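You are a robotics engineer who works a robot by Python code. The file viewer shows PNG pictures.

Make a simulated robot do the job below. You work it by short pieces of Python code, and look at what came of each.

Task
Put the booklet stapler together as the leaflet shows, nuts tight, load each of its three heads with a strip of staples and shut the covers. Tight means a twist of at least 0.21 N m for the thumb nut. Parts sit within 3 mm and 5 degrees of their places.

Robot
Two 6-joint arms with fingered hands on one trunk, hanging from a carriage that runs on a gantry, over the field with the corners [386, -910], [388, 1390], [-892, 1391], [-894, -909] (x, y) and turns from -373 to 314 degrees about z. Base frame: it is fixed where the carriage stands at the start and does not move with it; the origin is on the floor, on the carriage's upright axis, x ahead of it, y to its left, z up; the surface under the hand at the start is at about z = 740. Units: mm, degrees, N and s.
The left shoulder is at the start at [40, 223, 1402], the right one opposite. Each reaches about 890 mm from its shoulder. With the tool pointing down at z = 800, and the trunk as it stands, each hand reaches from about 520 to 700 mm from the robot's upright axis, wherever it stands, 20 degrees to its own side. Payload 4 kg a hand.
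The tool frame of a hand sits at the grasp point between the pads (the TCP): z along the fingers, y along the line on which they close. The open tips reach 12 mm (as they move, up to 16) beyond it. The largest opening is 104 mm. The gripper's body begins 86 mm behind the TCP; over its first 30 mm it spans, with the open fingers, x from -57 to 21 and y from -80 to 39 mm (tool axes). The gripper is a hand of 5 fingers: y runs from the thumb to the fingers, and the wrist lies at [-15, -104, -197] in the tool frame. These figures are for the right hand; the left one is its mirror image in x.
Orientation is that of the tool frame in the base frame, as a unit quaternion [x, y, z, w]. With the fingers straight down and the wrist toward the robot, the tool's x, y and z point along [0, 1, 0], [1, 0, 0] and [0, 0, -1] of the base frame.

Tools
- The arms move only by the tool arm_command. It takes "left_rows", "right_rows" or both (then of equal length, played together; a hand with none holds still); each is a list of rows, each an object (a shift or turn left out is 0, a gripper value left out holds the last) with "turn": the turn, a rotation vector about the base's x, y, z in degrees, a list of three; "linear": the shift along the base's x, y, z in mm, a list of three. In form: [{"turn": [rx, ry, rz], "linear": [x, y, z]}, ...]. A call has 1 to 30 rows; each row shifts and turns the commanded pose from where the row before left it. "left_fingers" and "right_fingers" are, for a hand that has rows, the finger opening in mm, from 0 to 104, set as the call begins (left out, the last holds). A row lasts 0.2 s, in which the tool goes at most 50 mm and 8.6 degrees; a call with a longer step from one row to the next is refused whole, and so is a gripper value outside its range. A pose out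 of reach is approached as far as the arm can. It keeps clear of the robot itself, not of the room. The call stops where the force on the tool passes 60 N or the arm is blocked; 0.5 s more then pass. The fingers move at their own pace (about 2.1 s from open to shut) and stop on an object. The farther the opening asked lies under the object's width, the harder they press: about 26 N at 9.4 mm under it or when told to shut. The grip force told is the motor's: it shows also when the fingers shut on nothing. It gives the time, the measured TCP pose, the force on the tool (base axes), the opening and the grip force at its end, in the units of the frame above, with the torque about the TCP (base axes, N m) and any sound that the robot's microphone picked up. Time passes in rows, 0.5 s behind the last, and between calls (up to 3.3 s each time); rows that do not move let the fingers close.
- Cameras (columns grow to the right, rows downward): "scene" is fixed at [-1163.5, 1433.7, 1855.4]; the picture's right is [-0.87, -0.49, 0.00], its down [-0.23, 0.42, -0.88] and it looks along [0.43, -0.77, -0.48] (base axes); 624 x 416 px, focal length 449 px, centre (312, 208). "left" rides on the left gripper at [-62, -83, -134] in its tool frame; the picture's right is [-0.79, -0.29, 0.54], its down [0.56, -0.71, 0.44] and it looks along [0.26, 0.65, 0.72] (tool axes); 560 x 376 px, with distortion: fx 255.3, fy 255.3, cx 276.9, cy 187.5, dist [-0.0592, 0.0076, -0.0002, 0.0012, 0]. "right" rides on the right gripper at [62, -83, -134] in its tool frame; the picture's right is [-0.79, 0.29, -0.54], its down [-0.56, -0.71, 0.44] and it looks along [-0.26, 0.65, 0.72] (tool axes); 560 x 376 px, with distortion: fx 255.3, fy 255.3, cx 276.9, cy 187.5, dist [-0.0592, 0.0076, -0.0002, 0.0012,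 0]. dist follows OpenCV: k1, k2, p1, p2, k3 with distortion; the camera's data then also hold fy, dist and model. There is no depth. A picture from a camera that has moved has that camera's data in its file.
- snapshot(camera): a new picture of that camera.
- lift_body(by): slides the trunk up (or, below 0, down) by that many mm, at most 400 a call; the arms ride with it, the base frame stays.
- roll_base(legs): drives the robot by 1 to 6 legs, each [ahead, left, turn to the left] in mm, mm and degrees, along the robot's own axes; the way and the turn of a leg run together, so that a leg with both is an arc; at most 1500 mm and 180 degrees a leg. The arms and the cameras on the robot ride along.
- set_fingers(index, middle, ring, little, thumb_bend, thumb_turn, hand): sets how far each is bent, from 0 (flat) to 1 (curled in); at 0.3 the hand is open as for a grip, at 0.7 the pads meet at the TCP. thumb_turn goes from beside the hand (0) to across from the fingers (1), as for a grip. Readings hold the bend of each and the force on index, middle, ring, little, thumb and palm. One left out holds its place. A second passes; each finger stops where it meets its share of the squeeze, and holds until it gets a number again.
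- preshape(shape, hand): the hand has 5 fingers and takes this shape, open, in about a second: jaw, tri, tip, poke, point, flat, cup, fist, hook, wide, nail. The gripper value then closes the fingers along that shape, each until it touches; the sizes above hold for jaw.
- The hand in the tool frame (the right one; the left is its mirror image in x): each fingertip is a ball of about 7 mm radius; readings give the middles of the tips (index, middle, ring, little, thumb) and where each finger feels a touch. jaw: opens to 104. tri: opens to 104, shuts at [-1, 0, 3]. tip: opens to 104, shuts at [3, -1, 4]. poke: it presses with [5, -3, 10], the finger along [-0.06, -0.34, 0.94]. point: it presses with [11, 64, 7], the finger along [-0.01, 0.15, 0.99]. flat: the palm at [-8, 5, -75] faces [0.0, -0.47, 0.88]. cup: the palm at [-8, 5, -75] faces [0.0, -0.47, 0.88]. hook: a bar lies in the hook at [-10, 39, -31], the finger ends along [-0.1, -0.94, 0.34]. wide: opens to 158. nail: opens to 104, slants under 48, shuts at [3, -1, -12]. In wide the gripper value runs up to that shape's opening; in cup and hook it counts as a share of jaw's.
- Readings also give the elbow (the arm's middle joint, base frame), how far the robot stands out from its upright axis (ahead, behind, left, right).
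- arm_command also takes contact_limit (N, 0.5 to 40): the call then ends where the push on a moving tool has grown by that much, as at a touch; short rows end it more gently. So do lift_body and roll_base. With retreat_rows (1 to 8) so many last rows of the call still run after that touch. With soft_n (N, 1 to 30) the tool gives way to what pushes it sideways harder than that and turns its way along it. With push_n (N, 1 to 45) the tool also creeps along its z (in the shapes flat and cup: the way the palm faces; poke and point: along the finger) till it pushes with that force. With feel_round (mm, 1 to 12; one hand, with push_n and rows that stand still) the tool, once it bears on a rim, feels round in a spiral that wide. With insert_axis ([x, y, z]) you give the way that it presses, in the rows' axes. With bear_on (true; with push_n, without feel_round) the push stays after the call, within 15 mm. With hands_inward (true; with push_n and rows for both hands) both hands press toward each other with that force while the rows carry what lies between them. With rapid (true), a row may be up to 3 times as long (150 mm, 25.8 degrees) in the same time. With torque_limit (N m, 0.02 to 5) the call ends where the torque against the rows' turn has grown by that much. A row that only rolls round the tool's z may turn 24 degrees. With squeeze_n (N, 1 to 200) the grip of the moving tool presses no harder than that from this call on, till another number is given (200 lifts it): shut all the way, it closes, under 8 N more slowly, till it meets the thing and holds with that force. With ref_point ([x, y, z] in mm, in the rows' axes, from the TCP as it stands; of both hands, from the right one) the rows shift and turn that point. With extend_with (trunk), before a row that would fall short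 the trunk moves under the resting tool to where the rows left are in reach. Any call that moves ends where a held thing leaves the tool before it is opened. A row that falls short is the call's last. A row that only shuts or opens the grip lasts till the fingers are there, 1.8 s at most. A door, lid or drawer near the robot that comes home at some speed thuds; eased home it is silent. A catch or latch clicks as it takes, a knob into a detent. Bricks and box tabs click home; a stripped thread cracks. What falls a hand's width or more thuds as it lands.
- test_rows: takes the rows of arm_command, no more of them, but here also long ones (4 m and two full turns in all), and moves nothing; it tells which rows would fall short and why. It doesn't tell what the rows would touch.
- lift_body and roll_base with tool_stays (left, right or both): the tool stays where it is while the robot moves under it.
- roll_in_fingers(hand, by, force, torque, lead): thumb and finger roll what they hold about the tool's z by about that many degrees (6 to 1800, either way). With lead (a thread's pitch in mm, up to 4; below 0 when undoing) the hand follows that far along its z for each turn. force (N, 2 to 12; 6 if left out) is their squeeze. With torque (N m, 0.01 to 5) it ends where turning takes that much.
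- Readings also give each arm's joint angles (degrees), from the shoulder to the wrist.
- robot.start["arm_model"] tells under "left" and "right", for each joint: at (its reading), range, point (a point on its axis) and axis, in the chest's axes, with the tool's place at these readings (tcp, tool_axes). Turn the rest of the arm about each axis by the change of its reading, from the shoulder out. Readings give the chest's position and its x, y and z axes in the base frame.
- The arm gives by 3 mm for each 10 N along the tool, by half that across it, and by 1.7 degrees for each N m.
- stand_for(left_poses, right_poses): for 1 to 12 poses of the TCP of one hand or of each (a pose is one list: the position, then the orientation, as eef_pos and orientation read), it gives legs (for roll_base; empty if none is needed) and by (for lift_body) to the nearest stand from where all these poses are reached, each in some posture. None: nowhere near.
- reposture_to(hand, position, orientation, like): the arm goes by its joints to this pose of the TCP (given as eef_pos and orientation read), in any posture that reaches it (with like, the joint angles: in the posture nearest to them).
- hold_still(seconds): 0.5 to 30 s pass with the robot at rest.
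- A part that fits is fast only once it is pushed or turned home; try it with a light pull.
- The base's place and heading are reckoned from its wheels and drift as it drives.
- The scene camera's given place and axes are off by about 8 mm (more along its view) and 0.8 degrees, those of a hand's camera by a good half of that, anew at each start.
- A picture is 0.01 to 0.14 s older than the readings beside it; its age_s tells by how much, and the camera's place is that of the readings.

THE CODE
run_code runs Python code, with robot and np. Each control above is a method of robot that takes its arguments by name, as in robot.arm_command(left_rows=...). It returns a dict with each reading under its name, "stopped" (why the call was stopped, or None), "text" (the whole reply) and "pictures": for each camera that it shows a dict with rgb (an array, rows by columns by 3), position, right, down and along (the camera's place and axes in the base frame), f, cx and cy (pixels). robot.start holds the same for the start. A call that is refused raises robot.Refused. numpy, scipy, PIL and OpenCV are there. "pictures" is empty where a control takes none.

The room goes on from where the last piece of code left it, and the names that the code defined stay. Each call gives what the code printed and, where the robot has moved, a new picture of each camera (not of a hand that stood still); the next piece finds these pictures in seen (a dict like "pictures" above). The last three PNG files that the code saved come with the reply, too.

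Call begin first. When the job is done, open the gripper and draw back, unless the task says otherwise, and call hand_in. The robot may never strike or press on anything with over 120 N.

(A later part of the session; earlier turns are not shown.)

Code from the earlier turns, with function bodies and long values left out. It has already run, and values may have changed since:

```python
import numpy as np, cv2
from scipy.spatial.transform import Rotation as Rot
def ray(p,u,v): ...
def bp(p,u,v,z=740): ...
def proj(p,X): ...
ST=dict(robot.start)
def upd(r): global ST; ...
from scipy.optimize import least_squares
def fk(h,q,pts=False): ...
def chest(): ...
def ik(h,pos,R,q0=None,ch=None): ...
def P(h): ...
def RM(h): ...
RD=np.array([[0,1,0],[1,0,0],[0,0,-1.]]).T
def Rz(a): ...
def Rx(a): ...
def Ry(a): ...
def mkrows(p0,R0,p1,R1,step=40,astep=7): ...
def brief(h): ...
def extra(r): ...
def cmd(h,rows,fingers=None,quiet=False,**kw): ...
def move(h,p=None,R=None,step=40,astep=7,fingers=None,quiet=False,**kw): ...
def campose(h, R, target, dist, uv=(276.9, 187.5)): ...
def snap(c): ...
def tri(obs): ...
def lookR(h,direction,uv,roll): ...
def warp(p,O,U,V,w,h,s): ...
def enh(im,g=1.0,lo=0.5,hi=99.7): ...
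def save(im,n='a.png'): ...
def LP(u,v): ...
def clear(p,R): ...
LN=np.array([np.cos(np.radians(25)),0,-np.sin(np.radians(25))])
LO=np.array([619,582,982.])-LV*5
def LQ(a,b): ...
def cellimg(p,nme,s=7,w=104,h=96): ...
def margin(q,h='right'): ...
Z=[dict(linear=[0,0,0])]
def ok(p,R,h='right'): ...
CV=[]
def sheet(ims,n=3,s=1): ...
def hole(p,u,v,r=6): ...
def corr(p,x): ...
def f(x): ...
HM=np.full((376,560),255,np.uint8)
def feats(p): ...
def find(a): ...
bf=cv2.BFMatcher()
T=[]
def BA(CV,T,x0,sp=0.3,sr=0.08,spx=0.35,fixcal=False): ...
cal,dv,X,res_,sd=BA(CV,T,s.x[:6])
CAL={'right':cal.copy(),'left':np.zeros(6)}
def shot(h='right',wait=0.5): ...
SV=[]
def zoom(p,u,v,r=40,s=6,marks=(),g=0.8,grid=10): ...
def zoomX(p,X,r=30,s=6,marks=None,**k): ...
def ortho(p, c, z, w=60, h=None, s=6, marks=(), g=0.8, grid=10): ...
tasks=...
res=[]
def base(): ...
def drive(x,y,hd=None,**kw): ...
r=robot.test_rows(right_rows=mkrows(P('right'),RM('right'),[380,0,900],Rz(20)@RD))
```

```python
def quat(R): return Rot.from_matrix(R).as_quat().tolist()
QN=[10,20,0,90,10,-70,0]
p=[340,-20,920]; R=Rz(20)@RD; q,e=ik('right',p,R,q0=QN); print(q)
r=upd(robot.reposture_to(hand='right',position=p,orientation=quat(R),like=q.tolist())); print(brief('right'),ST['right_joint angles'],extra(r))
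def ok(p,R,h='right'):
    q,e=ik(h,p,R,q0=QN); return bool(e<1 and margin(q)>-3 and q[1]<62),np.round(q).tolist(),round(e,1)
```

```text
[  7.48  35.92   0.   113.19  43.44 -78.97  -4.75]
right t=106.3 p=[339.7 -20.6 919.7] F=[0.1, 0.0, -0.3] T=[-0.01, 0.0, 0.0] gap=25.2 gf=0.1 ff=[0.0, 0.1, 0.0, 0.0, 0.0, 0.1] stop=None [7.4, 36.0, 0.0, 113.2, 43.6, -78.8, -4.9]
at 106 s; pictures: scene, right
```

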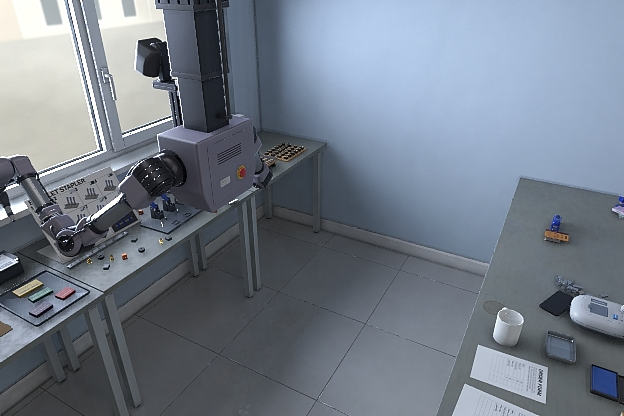

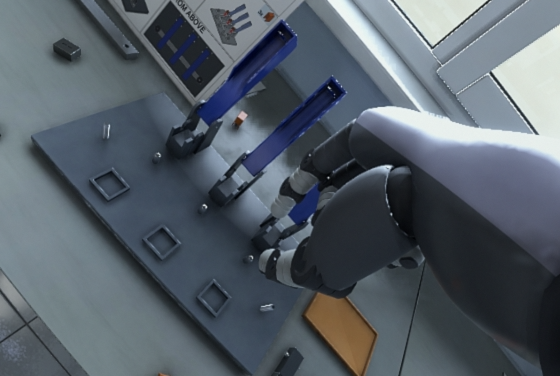

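```python
views=[((380,120,830),0,0,0),((390,60,830),30,0,0),((370,20,830),0,0,0),((380,-60,830),0,0,0),((400,-60,835),40,0,0),((380,-130,830),10,0,0),((400,-140,840),55,0,0),((405,-40,850),85,0,0),((405,60,850),85,0,0),((400,150,850),70,0,0),((360,60,830),10,0,-25),((360,-40,830),10,0,-25)]
SV0=SV; SV=[]
for p,yaw,rx,ry in views:
    R=Rx(rx)@Ry(ry)@Rz(yaw)@RD; o=ok(p,R); print(p,yaw,rx,ry,o)
    if not o[0]: continue
    r=move('right',p,R,step=30,quiet=True)
    if r['stopped']: print(r['text']); break
    SV.append(shot()); print('   ',P('right'),extra(r))
save(sheet([c['rgb'][:,:400] for c in SV],4))
```

```text
(380, 120, 830) 0 0 0 (True, [11.0, -5.0, 0.0, 99.0, -5.0, -73.0, -1.0], np.float64(0.0))
    [380.7 123.  829.1] right joints allow a turn about the tool's z of: [10.0, -110.0]
(390, 60, 830) 30 0 0 (True, [16.0, 14.0, 0.0, 95.0, 31.0, -77.0, -28.0], np.float64(0.0))
    [389.7  57.8 830.4] right joints allow a turn about the tool's z of: [190.0, -100.0]
(370, 20, 830) 0 0 0 (True, [9.0, 13.0, 0.0, 101.0, 12.0, -72.0, 2.0], np.float64(0.0))
    [369.5  19.5 830.4] right joints allow a turn about the tool's z of: [130.0, -110.0]
(380, -60, 830) 0 0 0 (True, [11.0, 25.0, 0.0, 94.0, 24.0, -67.0, 2.0], np.float64(0.0))
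    [380.3 -59.7 828.3] right joints allow a turn about the tool's z of: [150.0, -100.0]
(400, -60, 835) 40 0 0 (True, [23.0, 30.0, 0.0, 78.0, 55.0, -77.0, -46.0], np.float64(0.0))
    [401.9 -59.  836.8] right joints allow a turn about the tool's z of: [180.0, -50.0]
(380, -130, 830) 10 0 0 (True, [14.0, 36.0, 0.0, 84.0, 44.0, -63.0, -15.0], np.float64(0.0))
    [ 378.5 -130.8  830.3] right joints allow a turn about the tool's z of: [150.0, -60.0]
(400, -140, 840) 55 0 0 (True, [41.0, 34.0, 0.0, 48.0, 61.0, -85.0, -78.0], np.float64(0.0))
    [ 399.4 -140.   839.1] right joints allow a turn about the tool's z of: [180.0, -10.0]
(405, -40, 850) 85 0 0 (True, [45.0, 24.0, 0.0, 49.0, 54.0, -102.0, -95.0], np.float64(0.0))
    [405.4 -40.2 851.3] right joints allow a turn about the tool's z of: [230.0, -10.0]
(405, 60, 850) 85 0 0 (True, [37.0, 16.0, 0.0, 68.0, 51.0, -103.0, -82.0], np.float64(0.0))
    [405.7  61.4 849.1] right joints allow a turn about the tool's z of: [240.0, -40.0]
(400, 150, 850) 70 0 0 (True, [28.0, 5.0, 0.0, 84.0, 40.0, -97.0, -62.0], np.float64(0.0))
    [399.2 148.3 849.5] right joints allow a turn about the tool's z of: [70.0, -40.0]
(360, 60, 830) 10 0 -25 (True, [-6.0, 10.0, 0.0, 108.0, 15.0, -40.0, -10.0], np.float64(0.0))
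    [360.5  59.9 829.5] right joints allow a turn about the tool's z of: [80.0, -130.0]
(360, -40, 830) 10 0 -25 (True, [-8.0, 29.0, 0.0, 103.0, 30.0, -32.0, -6.0], np.float64(0.0))
    [360.6 -38.9 833.1] right joints allow a turn about the tool's z of: [170.0, -140.0]
at 130 s; pictures: scene, right, a.png
```

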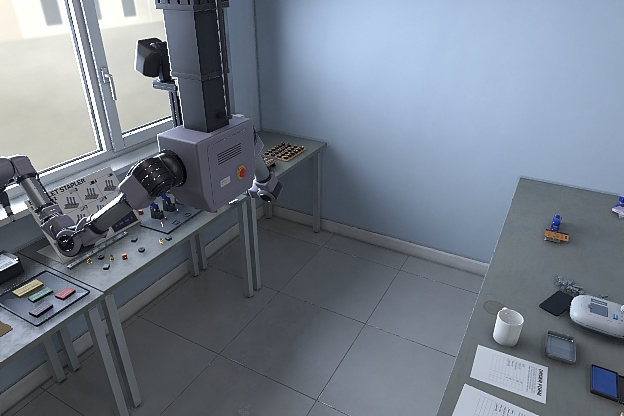

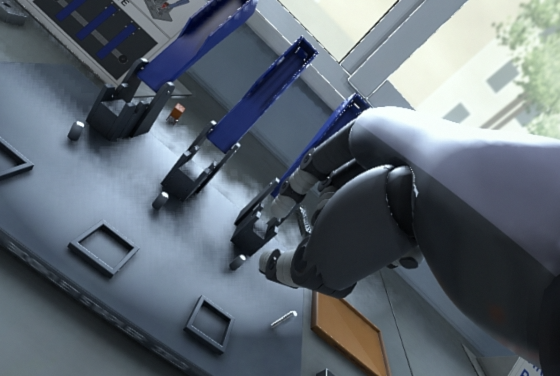

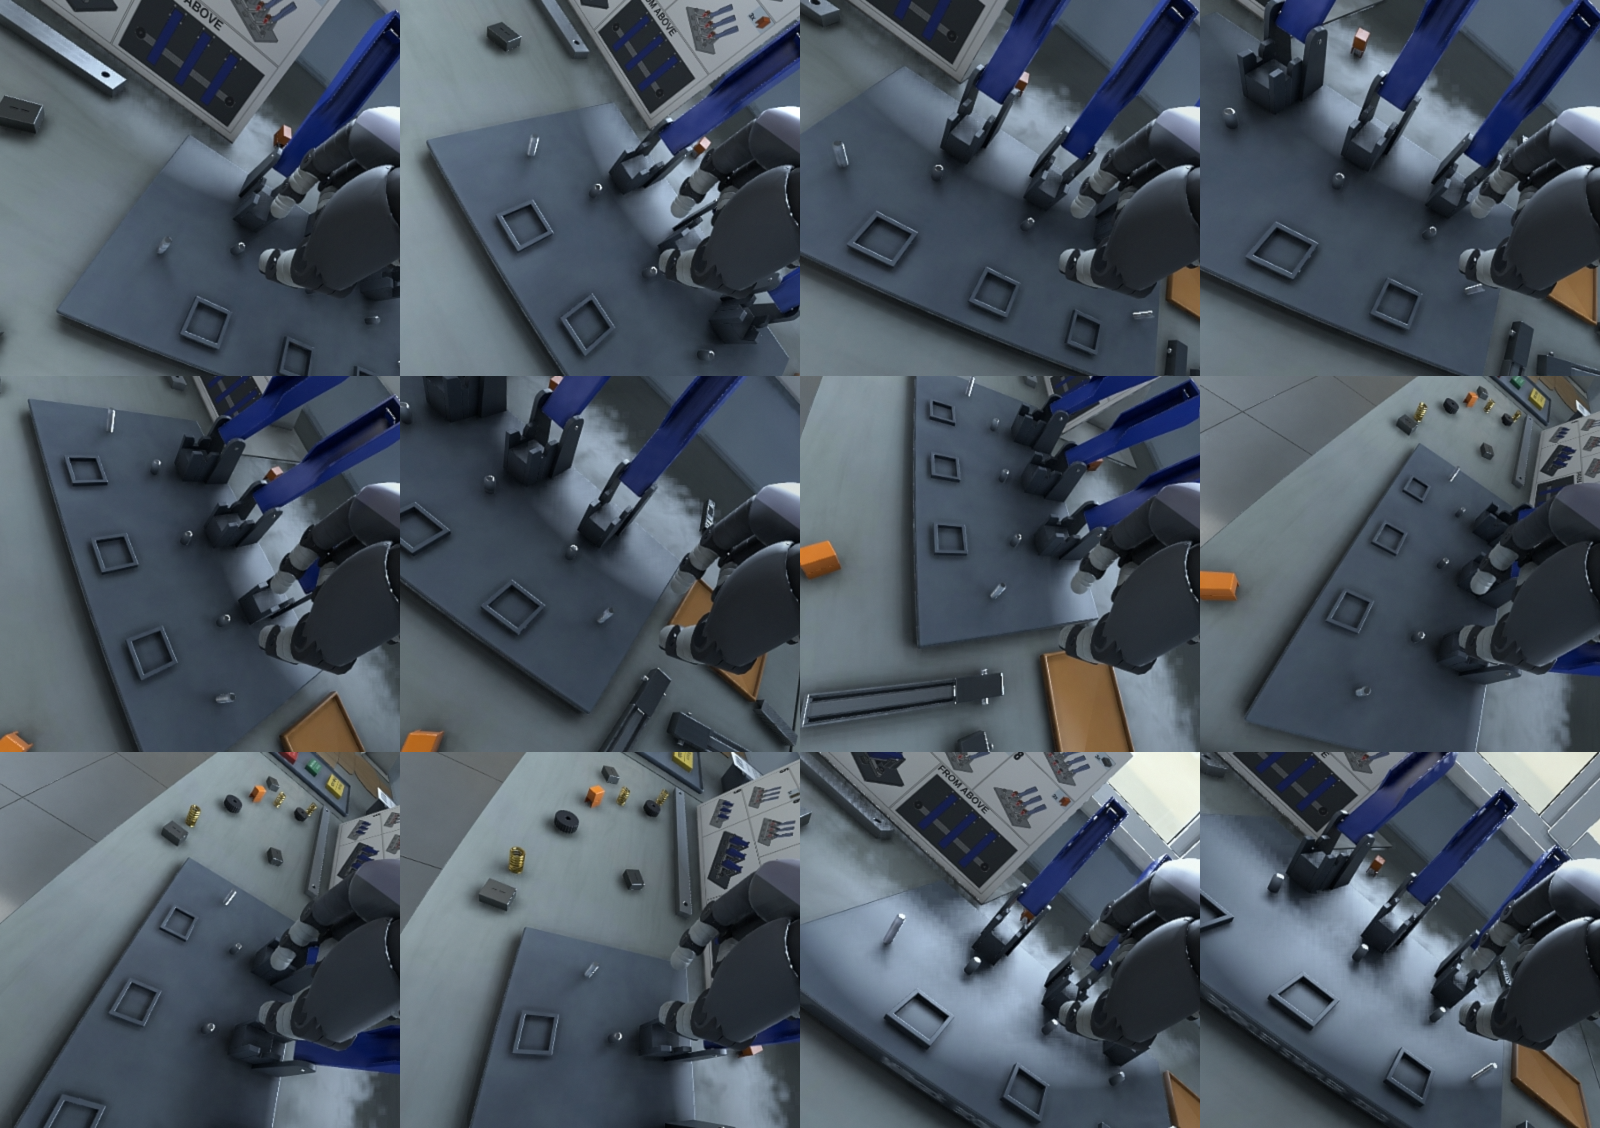

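```python
def vis(p,X,m=12):
    X=np.asarray(X,float)
    if (X-p['position'])@p['along']<30: return False
    d=X-p['position']; 
    if abs(d@p['right'])>1.35*(d@p['along']) or abs(d@p['down'])>0.95*(d@p['along']): return False
    u,v=proj(p,X); return m<u<560-m and m<v<376-m and HM[int(v),int(u)]>0
for nme,c in(('a',(327.5,123.4)),('b',(331.7,39)),('c',(336,-45.5))):
    ims=[]
    for i,p in enumerate(SV):
        if vis(p,[*c,757.4],18):
            im=ortho(p,c,757.4,44,s=7); cv2.putText(im,str(i),(270,295),0,0.7,(0,255,0),2); ims.append(im)
    save(sheet(ims,5),nme+'.png')
```

```text
at 130 s; pictures: a.png, b.png, c.png
```

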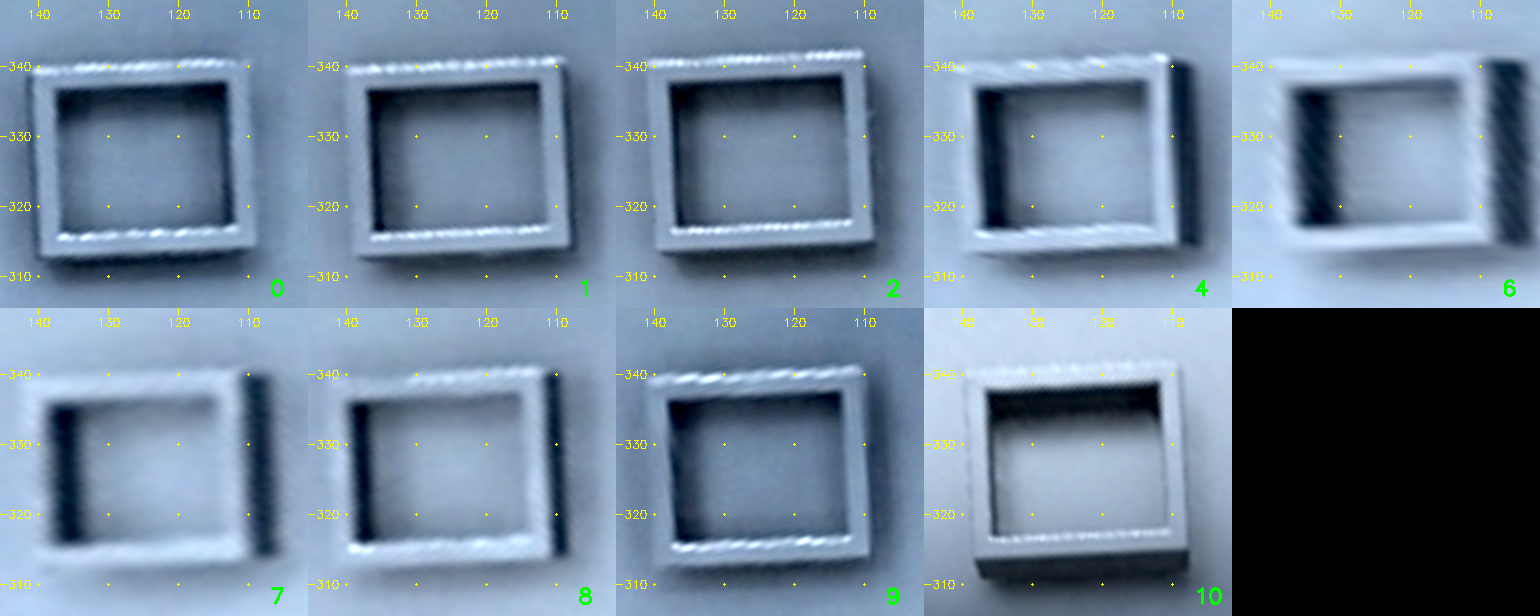

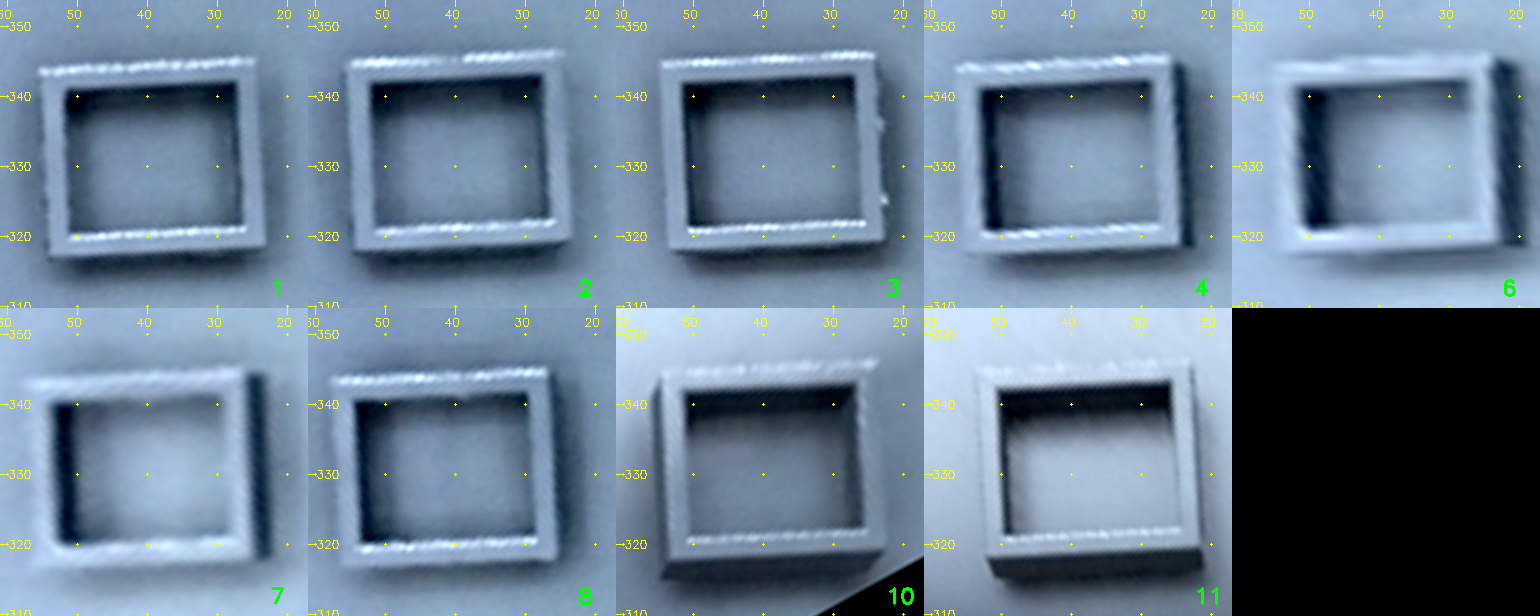

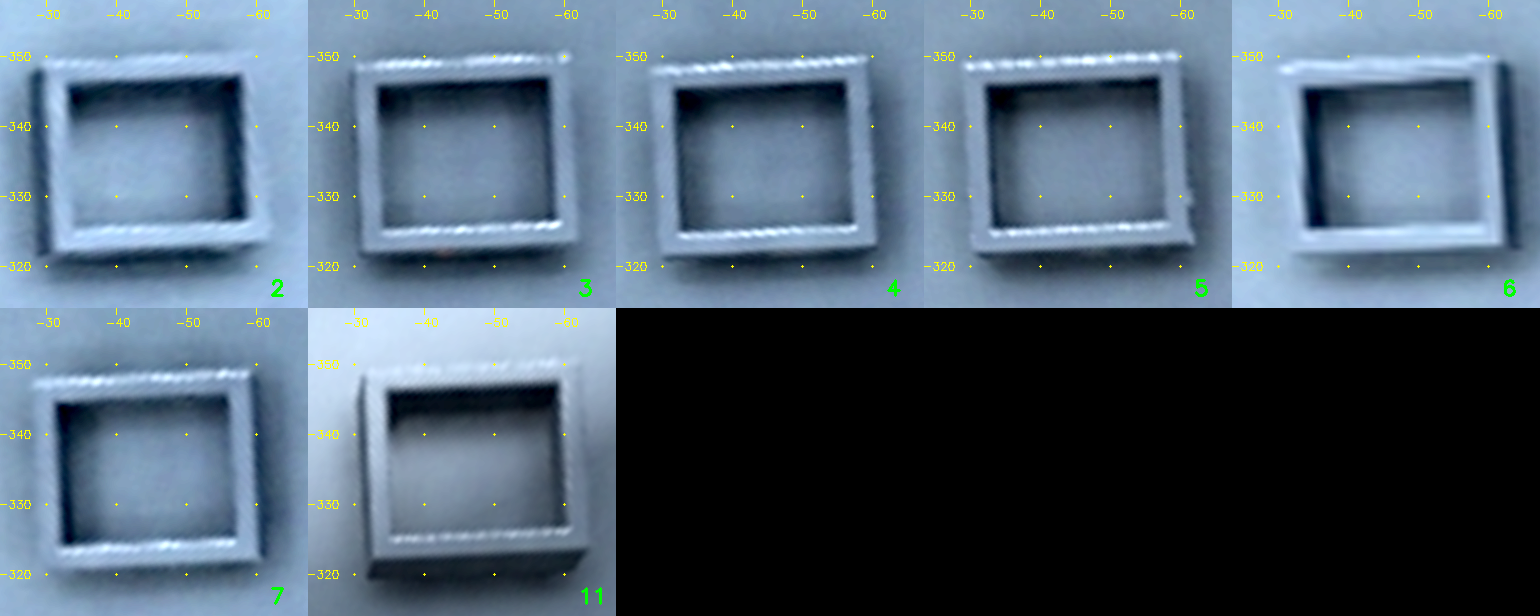

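```python
from scipy.ndimage import map_coordinates, gaussian_filter1d
def gray(p):
    if 'g' not in p: p['g']=cv2.cvtColor(p['rgb'],cv2.COLOR_RGB2GRAY).astype(float)
    return p['g']
def samp(p,X):
    uv=proj(p,X); return map_coordinates(gray(p),[uv[...,1],uv[...,0]],order=1,mode='nearest')
def pocket(p,c,yaw=2.9,z=757.4,rng=4):
    ex=Rz(yaw)[:,0]; ey=Rz(yaw)[:,1]; c=np.array([c[0],c[1],z],float)
    for it in range(3):
        out=[]
        for (a,b,ha,hb) in((ex,ey,10.5,12.5),(ey,ex,12.5,10.5)):
            t=np.arange(-26,26.01,0.1); w=np.linspace(-hb+3,hb-3,15)
            pr=np.log(samp(p,c+t[:,None,None]*a+w[None,:,None]*b)+10); pr=np.median(pr,1)
            top=np.interp([-ha-1.5,ha+1.5],t,pr).max() if it else pr.max()
            g=gaussian_filter1d(np.minimum(pr,top+0.03),3,order=1)
            ds=np.arange(-rng,rng+.01,0.05) if it==0 else np.arange(-1.5,1.51,.05)
            G=lambda x: np.interp(x,t,g); cl=lambda x: np.sign(x)*np.sqrt(np.abs(x))
            sc=cl(G(ds-ha-3))+cl(-G(ds-ha))+cl(G(ds+ha))+cl(-G(ds+ha+3))
            sc=gaussian_filter1d(sc,4); k=sc.argmax(); c=c+a*ds[k]; out.append(sc[k])
    return c,min(out)
PK0=[(327.5,124.5),(331.7,39.5),(336,-45.5)]
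TP=[[],[],[]]
for i,p in enumerate(SV):
    for k,c in enumerate(PK0):
        if all(vis(p,[c[0]+a,c[1]+b,757.4],2) for a in(-15,15) for b in(-17,17)):
            X,sc=pocket(p,c); print(i,k,X,round(sc,2)); TP[k].append((i,*proj(p,X)))
def tracks(C1,FE,zr=(730,1050)):
    par={}
    def find(a):
        while par.setdefault(a,a)!=a: a=par[a]
        return a
    for i in range(len(C1)):
        for j in range(i):
            for m,n_ in bf.knnMatch(FE[i][1],FE[j][1],k=2):
                if m.distance<0.72*n_.distance and FE[i][2][m.queryIdx]<9:
                    X,e=tri([(C1[i],*FE[i][0][m.queryIdx]),(C1[j],*FE[j][0][m.trainIdx])])
                    if np.abs(e).max()<1.8 and zr[0]<X[2]<zr[1] and X[0]>200: par[find((i,m.queryIdx))]=find((j,m.trainIdx))
    tr={}
    for a in list(par): tr.setdefault(find(a),[]).append(a)
    T=[]
    for t in tr.values():
        if len(t)>=3 and len({a[0] for a in t})==len(t):
            o=[(i,*FE[i][0][k]) for i,k in t]; X,e=tri([(C1[i],u,v) for i,u,v in o])
            if np.abs(e).max()<2.5: T.append(o)
    return T
T2=tracks(SV,[feats(p) for p in SV]); print(len(T2),[sum(any(a[0]==i for a in t) for t in T2) for i in range(len(SV))])
cal2,dv2,X2,res_,sd=BA([p['raw'] for p in SV],T2+TP*3,cal,sp=0.4,sr=0.08); print(cal2,sd,res_); print(dv2); print(X2[-3:])
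```

```text
0 0 [327.13 124.83 757.4 ] 0.67
1 0 [327.27 124.14 757.4 ] 0.72
1 1 [331.42  39.19 757.4 ] 0.71
2 0 [328.08 124.88 757.4 ] 0.75
2 1 [332.35  39.48 757.4 ] 0.65
2 2 [336.36 -45.78 757.4 ] 0.54
3 1 [332.29  38.78 757.4 ] 0.74
3 2 [336.38 -46.08 757.4 ] 0.63
4 0 [327.47 125.1  757.4 ] 0.69
4 1 [331.71  40.3  757.4 ] 0.69
4 2 [335.85 -44.51 757.4 ] 0.66
5 2 [336.38 -45.13 757.4 ] 0.66
6 0 [327.71 124.26 757.4 ] 0.43
6 1 [331.77  39.05 757.4 ] 0.54
6 2 [335.99 -46.25 757.4 ] 0.63
7 0 [326.46 126.25 757.4 ] 0.4
7 1 [330.79  40.71 757.4 ] 0.58
7 2 [335.09 -44.34 757.4 ] 0.65
8 0 [326.8  126.47 757.4 ] 0.62
8 1 [331.05  41.42 757.4 ] 0.7
9 0 [326.92 125.12 757.4 ] 0.66
10 0 [327.9  123.62 757.4 ] 0.42
10 1 [332.04  38.67 757.4 ] 0.69
11 1 [332.25  37.53 757.4 ] 0.54
11 2 [336.45 -47.38 757.4 ] 0.72
135 [45, 59, 24, 14, 22, 14, 14, 64, 60, 53, 40, 21]
[-3.74  4.18 -2.34 -0.02 -0.26 -0.28] [0.53 0.59 0.68 0.09 0.08 0.07] 0.12162438200527248
[[ 0.23  0.31  0.37  0.02  0.03 -0.07]
 [ 0.1  -0.35  0.17  0.05 -0.03  0.  ]
 [ 0.04  0.52  0.55 -0.09 -0.03 -0.04]
 [-0.1   0.02 -0.46  0.    0.   -0.05]
 [ 0.55  0.32 -0.5  -0.01  0.04 -0.01]
 [ 0.2   0.53  0.1  -0.02  0.05 -0.01]
 [ 0.   -0.5   0.11  0.03 -0.01  0.03]
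 [-0.    0.56  0.17 -0.02  0.01  0.06]
 [-0.33  0.27 -0.17 -0.08 -0.03 -0.06]
 [ 0.02 -0.3   0.1   0.01 -0.02 -0.04]
 [-0.14 -0.44 -0.14  0.03  0.02  0.06]
 [-0.6  -0.9  -0.31  0.07 -0.04  0.12]]
[[326.26 124.32 758.41]
 [330.66  39.23 758.31]
 [335.   -45.84 758.21]]
at 130 s; pictures: none, as the robot has not moved
```

```python
n1=len(CV)
sh=lambda TT:[[(a[0]+n1,)+tuple(a[1:]) for a in t] for t in TT]
cal3,dv3,X3,res_,sd=BA(CV+[p['raw'] for p in SV],T+sh(T2+TP*3),cal,sp=0.4,sr=0.07); print(cal3,sd,res_); print(X3[len(T)-4:len(T)]); print(X3[-3:]); print(dv3.std(0))
CAL['right']=cal3
CVc=[corr(c,cal3+d) for c,d in zip(CV,dv3[:n1])]
SVc=[corr(p['raw'],cal3+d) for p,d in zip(SV,dv3[n1:])]
PK=X3[-3:]; d=PK[0]-PK[2]; yawS=np.degrees(np.arctan2(-d[0],d[1])); print(yawS,np.linalg.norm(d)/2)
SF=dict(o=np.r_[PK.mean(0)[:2],0],yaw=yawS)
def W(a,b,z,F=None):
    F=SF if F is None else F
    return F['o']+Rz(F['yaw'])@np.array([a,b,z],float)
def Sx(X,F=None):
    F=SF if F is None else F
    return Rz(-F['yaw'])@(np.array(X)-F['o'])
SF0=dict(SF)
ims=[]
for b in(140,-140):
    for i,p in enumerate(SVc):
        if vis(p,W(33,b,778)):
            im=zoomX(p,W(33,b,766),20,7,marks=[[W(33,b,778),W(33,b,752)]]); cv2.putText(im,str(i),(240,270),0,0.7,(0,255,0),2); ims.append(im)
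save(sheet(ims,5))
```

```text
[-3.89  4.09 -1.47 -0.07 -0.23 -0.22] [0.33 0.34 0.43 0.05 0.05 0.05] 0.12397845228440132
[[406.49 493.65 755.5 ]
 [295.67 369.84 755.5 ]
 [461.6  593.94 751.57]
 [470.52 314.48 751.27]]
[[326.78 124.32 758.11]
 [331.07  39.35 758.02]
 [335.29 -45.58 757.92]]
[0.41 0.44 0.38 0.04 0.05 0.05]
2.8677886384633022 85.05478030974123
at 130 s; pictures: a.png
```

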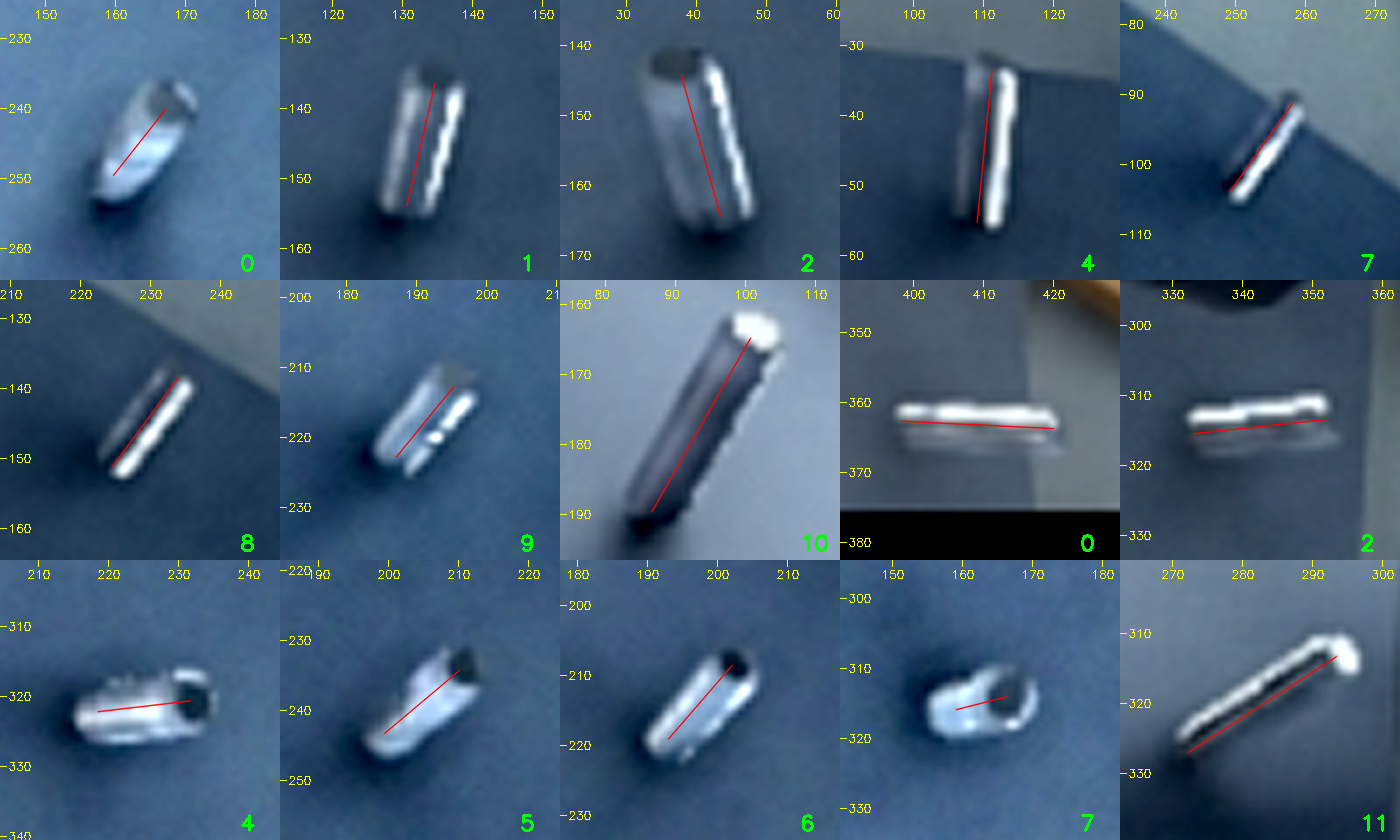

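```python
X,e=tri([(SVc[0],167.7,239.3),(SVc[1],134.6,135),(SVc[2],37.2,142.7),(SVc[10],101.5,163.8),(SVc[9],195.6,211)]); print(Sx(X),e)
X,e=tri([(SVc[4],232.3,320.7),(SVc[5],210.8,233.6),(SVc[6],202.4,208.3),(SVc[7],167,313.7),(SVc[11],294.7,312.7)]); print(Sx(X),e)
ims=[]
for b in(85,0,-85):
    k=0
    for i,p in enumerate(SVc):
        if vis(p,W(61,b,768)) and k<5 and i not in(7,8):
            im=zoomX(p,W(61,b,762),16,8,marks=[[W(61,b,768),W(61,b,753)]]); cv2.putText(im,str(i),(220,240),0,0.7,(0,255,0),2); ims.append(im); k+=1
save(sheet(ims,5),'a.png')
ims=[ortho(CVc[i],(461.6,594),751.4,44,s=7) for i in(0,6,7,10)]+[ortho(CVc[i],(470.5,314.5),751.4,44,s=7) for i in(2,7,11,6)]+[ortho(CVc[i],(295.7,369.8),755.5,44,s=7) for i in(1,4,5,8)]
save(sheet(ims,4),'b.png')
```

```text
[ 32.82 140.18 779.62] [[-0.3, 0.2], [-0.0, 0.0], [-0.3, 0.1], [-0.2, -0.8], [0.1, 0.8]]
[  32.97 -140.04  779.24] [[0.1, -0.1], [-0.0, 0.2], [0.2, -0.3], [-0.3, 0.3], [-0.1, -0.1]]
at 130 s; pictures: a.png, b.png
```

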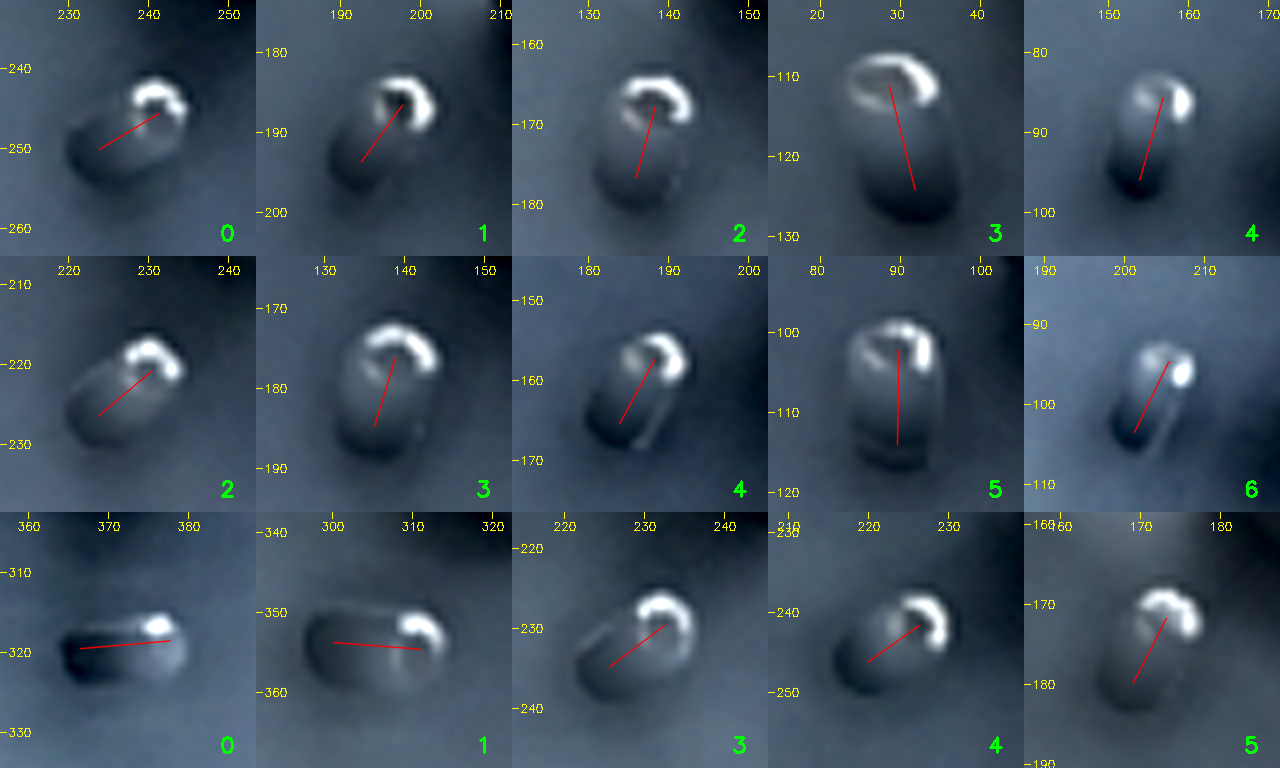

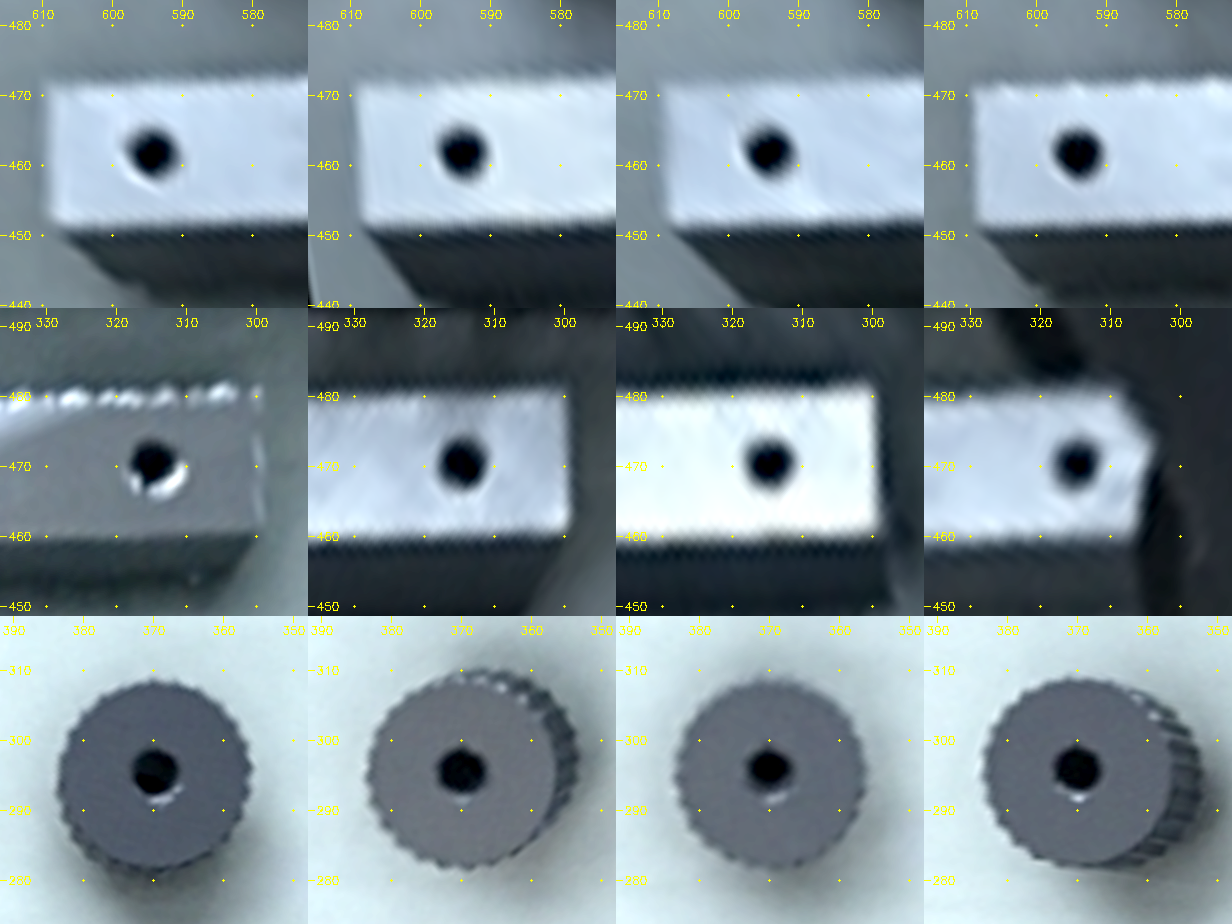

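```python
move('right',[350,60,900],RD)
move('left',P('left')+[-130,0,-40],RD)
drive(-110,700,0)
r=upd(robot.preshape(shape='tri',hand='right')); cmd('right',Z,40,quiet=True)
def goto(h,p,R=None,tol=0.6,n=3,**kw):
    p=np.array(p,float); R=RM(h) if R is None else R
    r=move(h,p,R,quiet=True,**kw)
    for i in range(n):
        if r['stopped']: break
        e=np.linalg.norm(P(h)-p); a=np.degrees(Rot.from_matrix(RM(h)@R.T).magnitude())
        if (e<tol and a<0.25) or e>12: break
        r=move(h,p,R,quiet=True)
    print(brief(h),'err',P(h)-p,np.degrees(Rot.from_matrix(RM(h)@R.T).as_rotvec()),extra(r) if r['stopped'] or 'reach' in r['text'] or 'sound' in r['text'] else '')
    return r
RV=[]
for p,yaw in(((420,400,830),0),((440,460,810),2)):
    goto('right',p,Rz(yaw)@RD); RV.append(shot())
save(sheet([c['rgb'] for c in RV],2))
```

```text
right t=131.5 p=[350.5  59.4 899.2] F=[0.4, -0.2, -0.5] T=[0.02, 0.0, -0.01] gap=25.2 gf=0.0 ff=[0.0, 0.0, 0.0, 0.0, 0.0, 0.0] stop=None err [ 0.5 -0.6 -0.8] 0.5 right joints allow a turn about the tool's z of: [100.0, -90.0]
left t=133.7 p=[ 304.   782.9 1053.2] F=[0.0, 0.4, 1.1] T=[0.0, 0.02, 0.03] gap=103.5 gf=0.1 ff=[0.0, 0.0, 0.0, 0.1, 0.0, 0.1] stop=None err [ 0.1 -0.6  0.3] 0.3 left joints allow a turn about the tool's z of: [0.0, -30.0]
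base [-110.4   695.5    -0.16] R [398.7 394.6 898.6] L [ 353.7 1117.2 1052.9] None 
right t=142.1 p=[420.  400.1 829.8] F=[0.1, 0.1, -1.1] T=[0.0, 0.02, -0.03] gap=40.2 gf=0.1 ff=[0.0, 0.1, 0.1, 0.0, 0.0, 0.0] stop=None err [ 0.   0.1 -0.2] [0.   0.16 0.  ] 
right t=145.9 p=[440.9 458.6 810.8] F=[0.7, 0.3, 0.3] T=[-0.01, 0.01, 0.02] gap=40.2 gf=0.0 ff=[0.0, 0.1, 0.0, 0.0, 0.0, 0.1] stop=None err [ 0.9 -1.4  0.8] [-0.16  0.16 -0.06]
at 146 s; pictures: scene, right, left, a.png
```

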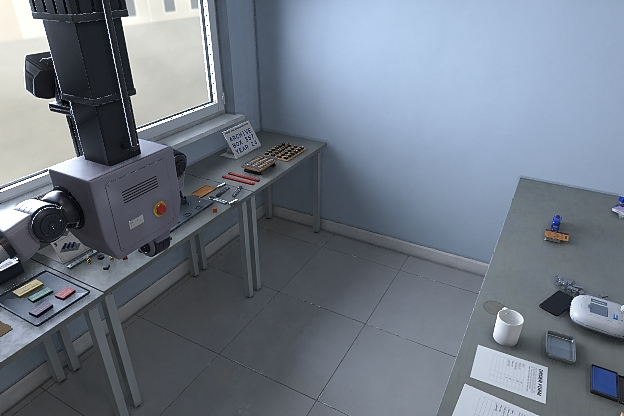

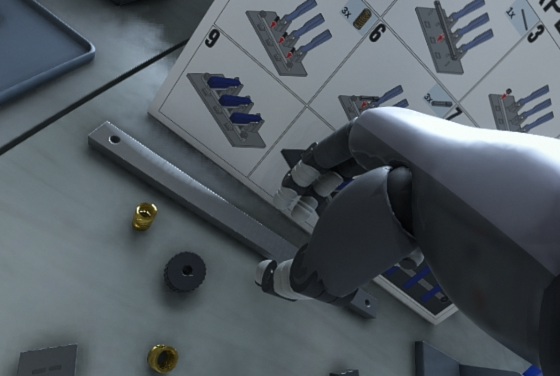

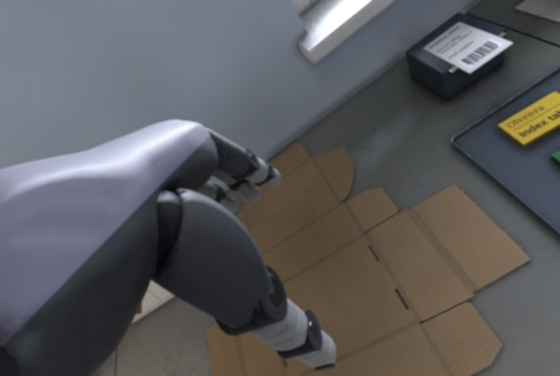

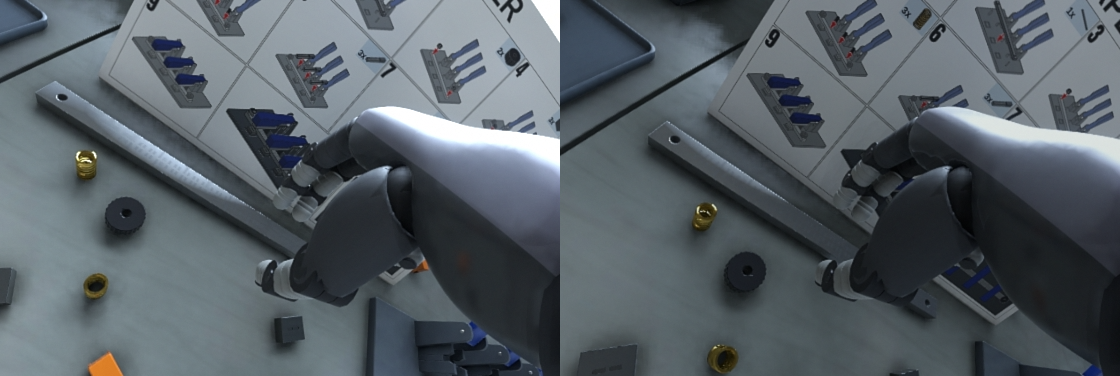

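```python
print(ST['right_fingertips'])
for p,(u,v) in((RV[0],(62,97)),(RV[1],(115,139)),(RV[1],(367,302))): print(bp(p,*hole(p,u,v,6),751.5))
for d in([0,0,0],[0,0,0],[0,1,0],[0,0,0],[0,1,0],[0,1,0],[0,1,0],[0,-1,0],[0,-1,0],[0,-1,0],[0,-1,0],[3,0,0],[3,0,0],[-3,0,0],[0,0,-3],[0,0,-3],[0,0,3]):
    cmd('right',[dict(linear=d)],quiet=True); a=P('right'); upd(robot.hold_still(seconds=0.5)); print(d,a,P('right'),ST['right_orientation'],ST['chest position'])
```

```text
[[7.9, 26.9, 4.7], [-10.2, 27.2, 4.5], [-26.6, -6.8, -55.2], [-42.2, -10.0, -60.8], [-0.3, -28.5, 2.7]]
[463.3  595.19 751.5 ]
[463.   593.52 751.5 ]
[471.48 315.16 751.5 ]
[0, 0, 0] [440.9 459.  810.8] [440.9 459.  810.7] [0.695, 0.719, -0.001, -0.001] [-110.4, 695.9, 1279.2]
[0, 0, 0] [440.9 459.  810.7] [440.9 458.9 810.8] [0.695, 0.719, -0.002, 0.0] [-110.4, 695.9, 1279.2]
[0, 1, 0] [440.8 460.7 810.1] [440.8 460.6 810.1] [0.695, 0.719, -0.001, -0.001] [-110.4, 695.9, 1279.2]
[0, 0, 0] [440.8 460.6 810.1] [440.8 460.6 810. ] [0.695, 0.719, -0.001, -0.001] [-110.4, 695.9, 1279.2]
[0, 1, 0] [440.8 460.6 810. ] [440.8 460.6 810. ] [0.695, 0.719, -0.001, -0.001] [-110.4, 695.9, 1279.2]
[0, 1, 0] [440.7 463.2 809.4] [440.7 463.  809.5] [0.695, 0.719, -0.002, 0.0] [-110.4, 695.9, 1279.2]
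[0, 1, 0] [439.4 463.8 810.1] [439.3 463.9 810. ] [0.695, 0.719, -0.001, -0.001] [-110.4, 695.9, 1279.2]
[0, -1, 0] [441.4 462.3 811.1] [441.4 462.3 811.1] [0.695, 0.719, -0.002, 0.0] [-110.4, 695.9, 1279.2]
[0, -1, 0] [441.4 461.1 810.9] [441.4 461.2 810.8] [0.695, 0.719, -0.002, 0.0] [-110.4, 695.9, 1279.2]
[0, -1, 0] [442.  459.5 810. ] [442.1 459.5 810. ] [0.695, 0.719, -0.002, 0.0] [-110.4, 695.9, 1279.2]
[0, -1, 0] [439.5 458.9 809.7] [439.6 458.9 809.7] [0.695, 0.719, -0.002, 0.0] [-110.4, 695.9, 1279.2]
[3, 0, 0] [444.3 459.  809.3] [443.9 458.9 809.1] [0.695, 0.719, -0.002, 0.0] [-110.4, 695.9, 1279.2]
[3, 0, 0] [445.7 458.9 809.3] [445.8 458.9 809.6] [0.695, 0.719, -0.002, 0.0] [-110.4, 695.9, 1279.2]
[-3, 0, 0] [444.5 458.9 810.5] [444.5 458.9 810.3] [0.695, 0.719, -0.002, 0.0] [-110.4, 695.9, 1279.2]
[0, 0, -3] [444.7 459.7 807.8] [444.7 459.6 808. ] [0.695, 0.719, -0.002, 0.0] [-110.4, 695.9, 1279.2]
[0, 0, -3] [443.9 459.1 805.2] [443.8 459.  805.4] [0.695, 0.719, -0.002, 0.0] [-110.4, 695.9, 1279.2]
[0, 0, 3] [444.2 458.  807.4] [444.2 458.2 807.4] [0.695, 0.719, -0.002, 0.0] [-110.4, 695.9, 1279.2]
at 163 s; pictures: scene, right
```

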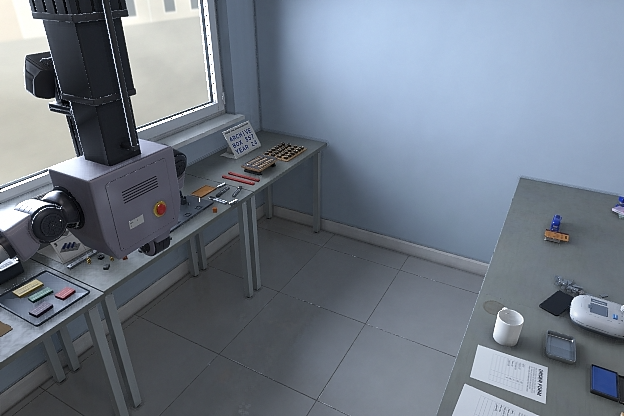

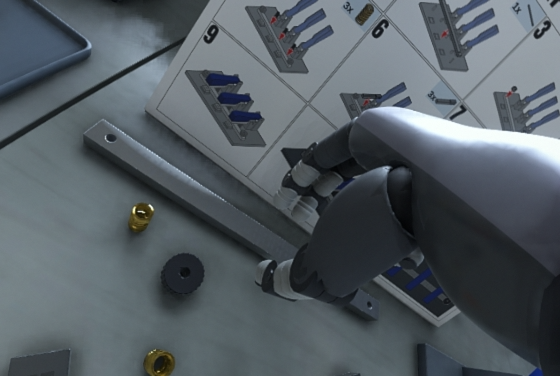

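```python
cum=np.zeros(3); logs=[]
def track(p0,p1,pts):
    g0=gray(p0).astype(np.uint8); g1=gray(p1).astype(np.uint8)
    q,st,er=cv2.calcOpticalFlowPyrLK(g0,g1,pts.astype(np.float32).reshape(-1,1,2),None,winSize=(21,21),maxLevel=2); return q[:,0]
p0=shot(); pts=np.array([[185,272],[110,138],[141,215],[159,362],[369,305],[225,105],[275,40],[212,35],[377,27]],float)
zs=[755.5,751.5,760,760,751.5]
Xw=[bp(p0,*pts[i],zs[i]) for i in range(5)]
for i in range(5,9):
    o,d=ray(p0,*pts[i]); Xw.append(o+d*((LO-o)@LN)/(d@LN))
Xw=np.array(Xw)
for d in([0,1,0],[0,1,0],[0,1,0],[0,-1,0],[0,-1,0],[0,-1,0],[-1,0,0],[-1,0,0],[2,0,0],[0,0,2],[0,0,-2],[0,0.5,0],[0,0.5,0]):
    cmd('right',[dict(linear=d)],quiet=True); cum+=d; p1=shot(wait=0); q=track(p0,p1,pts)
    s_=least_squares(lambda x:(proj(p0,Xw-x)-q).ravel(),np.zeros(3))
    print(cum,'cam',s_.x,'read',p1['position']-p0['position'],round(s_.fun.std(),2))
```

```text
[0. 1. 0.] cam [-0.31  0.68  0.06] read [-0.01  1.21 -0.09] 0.09
[0. 2. 0.] cam [-0.18  2.32 -0.14] read [ 0.4   1.91 -0.69] 0.09
[0. 3. 0.] cam [0.33 3.66 0.9 ] read [1.7  3.21 0.6 ] 0.16
[0. 2. 0.] cam [0.05 2.03 0.97] read [0.1  2.11 0.41] 0.11
[0. 1. 0.] cam [ 0.19  1.2  -0.36] read [ 1.19  0.7  -1.38] 0.11
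[0. 0. 0.] cam [ 0.15 -0.02  1.13] read [ 0.79 -1.2   0.11] 0.05
[-1.  0.  0.] cam [-0.79 -0.44  1.1 ] read [-0.3 -0.6  0.7] 0.04
[-2.  0.  0.] cam [-1.34  0.26  1.09] read [-1.51  0.21 -0.09] 0.09
[0. 0. 0.] cam [-0.02  0.06  0.83] read [-0.1  -0.7   1.11] 0.07
[0. 0. 2.] cam [ 0.09 -0.13  1.88] read [ 0.79 -0.19  0.32] 0.13
[0. 0. 0.] cam [0.13 0.07 0.66] read [ 0.8  -0.1  -0.39] 0.06
[0.  0.5 0. ] cam [-0.28  0.69  0.5 ] read [ 0.1  -0.29  0.3 ] 0.11
[0. 1. 0.] cam [0.4  1.26 0.25] read [ 1.29  1.7  -0.69] 0.1
at 169 s; pictures: scene
```

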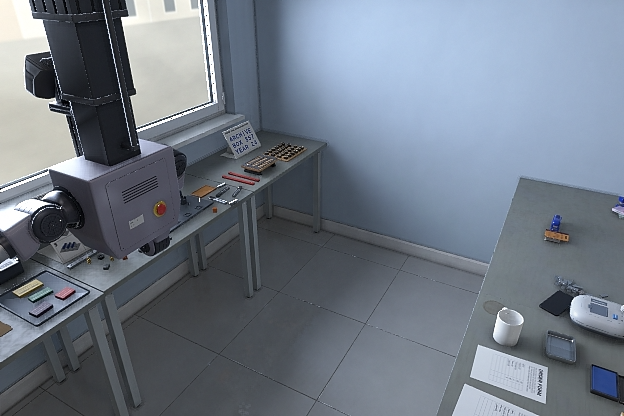

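```python
def rel(h,d=(0,0,0),turn=(0,0,0),step=40,fingers=None,quiet=False,**kw):
    d=np.array(d,float); t=np.array(turn,float); n=int(max(1,np.ceil(np.linalg.norm(d)/step),np.ceil(np.linalg.norm(t)/7)))
    rows=[dict(linear=(d/n).tolist(),turn=(t/n).tolist()) for _ in range(n)]
    while rows:
        r=cmd(h,rows[:30],fingers,quiet=True,**kw); rows=rows[30:]
        if r['stopped']: break
    if not quiet: print(brief(h),extra(r))
    return r
def goto(h,p,R=None,quiet=False,**kw):
    p=np.array(p,float); R=RM(h) if R is None else R
    r=move(h,p,R,quiet=True,**kw); t=r['text']
    if not r['stopped']:
        r=cmd(h,Z,quiet=True)
        e=p-P(h); a=np.degrees(Rot.from_matrix(R@RM(h).T).as_rotvec())
        if np.linalg.norm(e)<8 and np.linalg.norm(a)<3 and (np.linalg.norm(e)>0.8 or np.linalg.norm(a)>0.25): r=cmd(h,[dict(linear=(0.75*e).tolist(),turn=(0.8*a).tolist())],quiet=True)
    if not quiet or r['stopped'] or 'reach' in t: print(brief(h),'err',P(h)-p,np.degrees(Rot.from_matrix(RM(h)@R.T).as_rotvec()),[l for l in t.split('\n') if 'reach' in l or 'sound' in l or 'stop' in l])
    return r
cmd('right',Z,33,quiet=True)
goto('right',[466.6,455,768],Rz(1.75)@RD)
a=shot()
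r=rel('right',[0,0,-22],step=1.5,contact_limit=3)
print(ST['right_fingertips'])
```

```text
right t=172.1 p=[465.7 455.8 766.5] F=[-0.5, -0.9, 0.0] T=[0.02, 0.02, 0.02] gap=33.9 gf=0.0 ff=[0.1, 0.0, 0.1, 0.0, 0.0, 0.0] stop=None err [-0.9  0.8 -1.5] [-0.16 -0.    0.03] []
right t=175.7 p=[465.5 454.2 752.7] F=[-0.3, 0.1, 0.7] T=[-0.03, -0.02, -0.02] gap=34.2 gf=0.0 ff=[0.0, 0.1, 0.1, 0.0, 0.5, 0.0] stop=stopped in row 13 (right hand): the force on the tool changed by as much as was asked; the commanded pose now lies on the row's line, as far along as the tool got right joints allow a turn about the tool's z of: [110.0, -90.0] | stopped in row 13 (right hand): the force on the tool changed by as much as was asked; the commanded pose now lies on the row's line, as far along as the tool got
[[8.2, 23.8, 4.7], [-9.7, 22.7, 2.9], [-25.5, -6.2, -55.2], [-42.6, -10.2, -62.5], [0.1, -23.9, 2.6]]
at 176 s; pictures: scene, right
```

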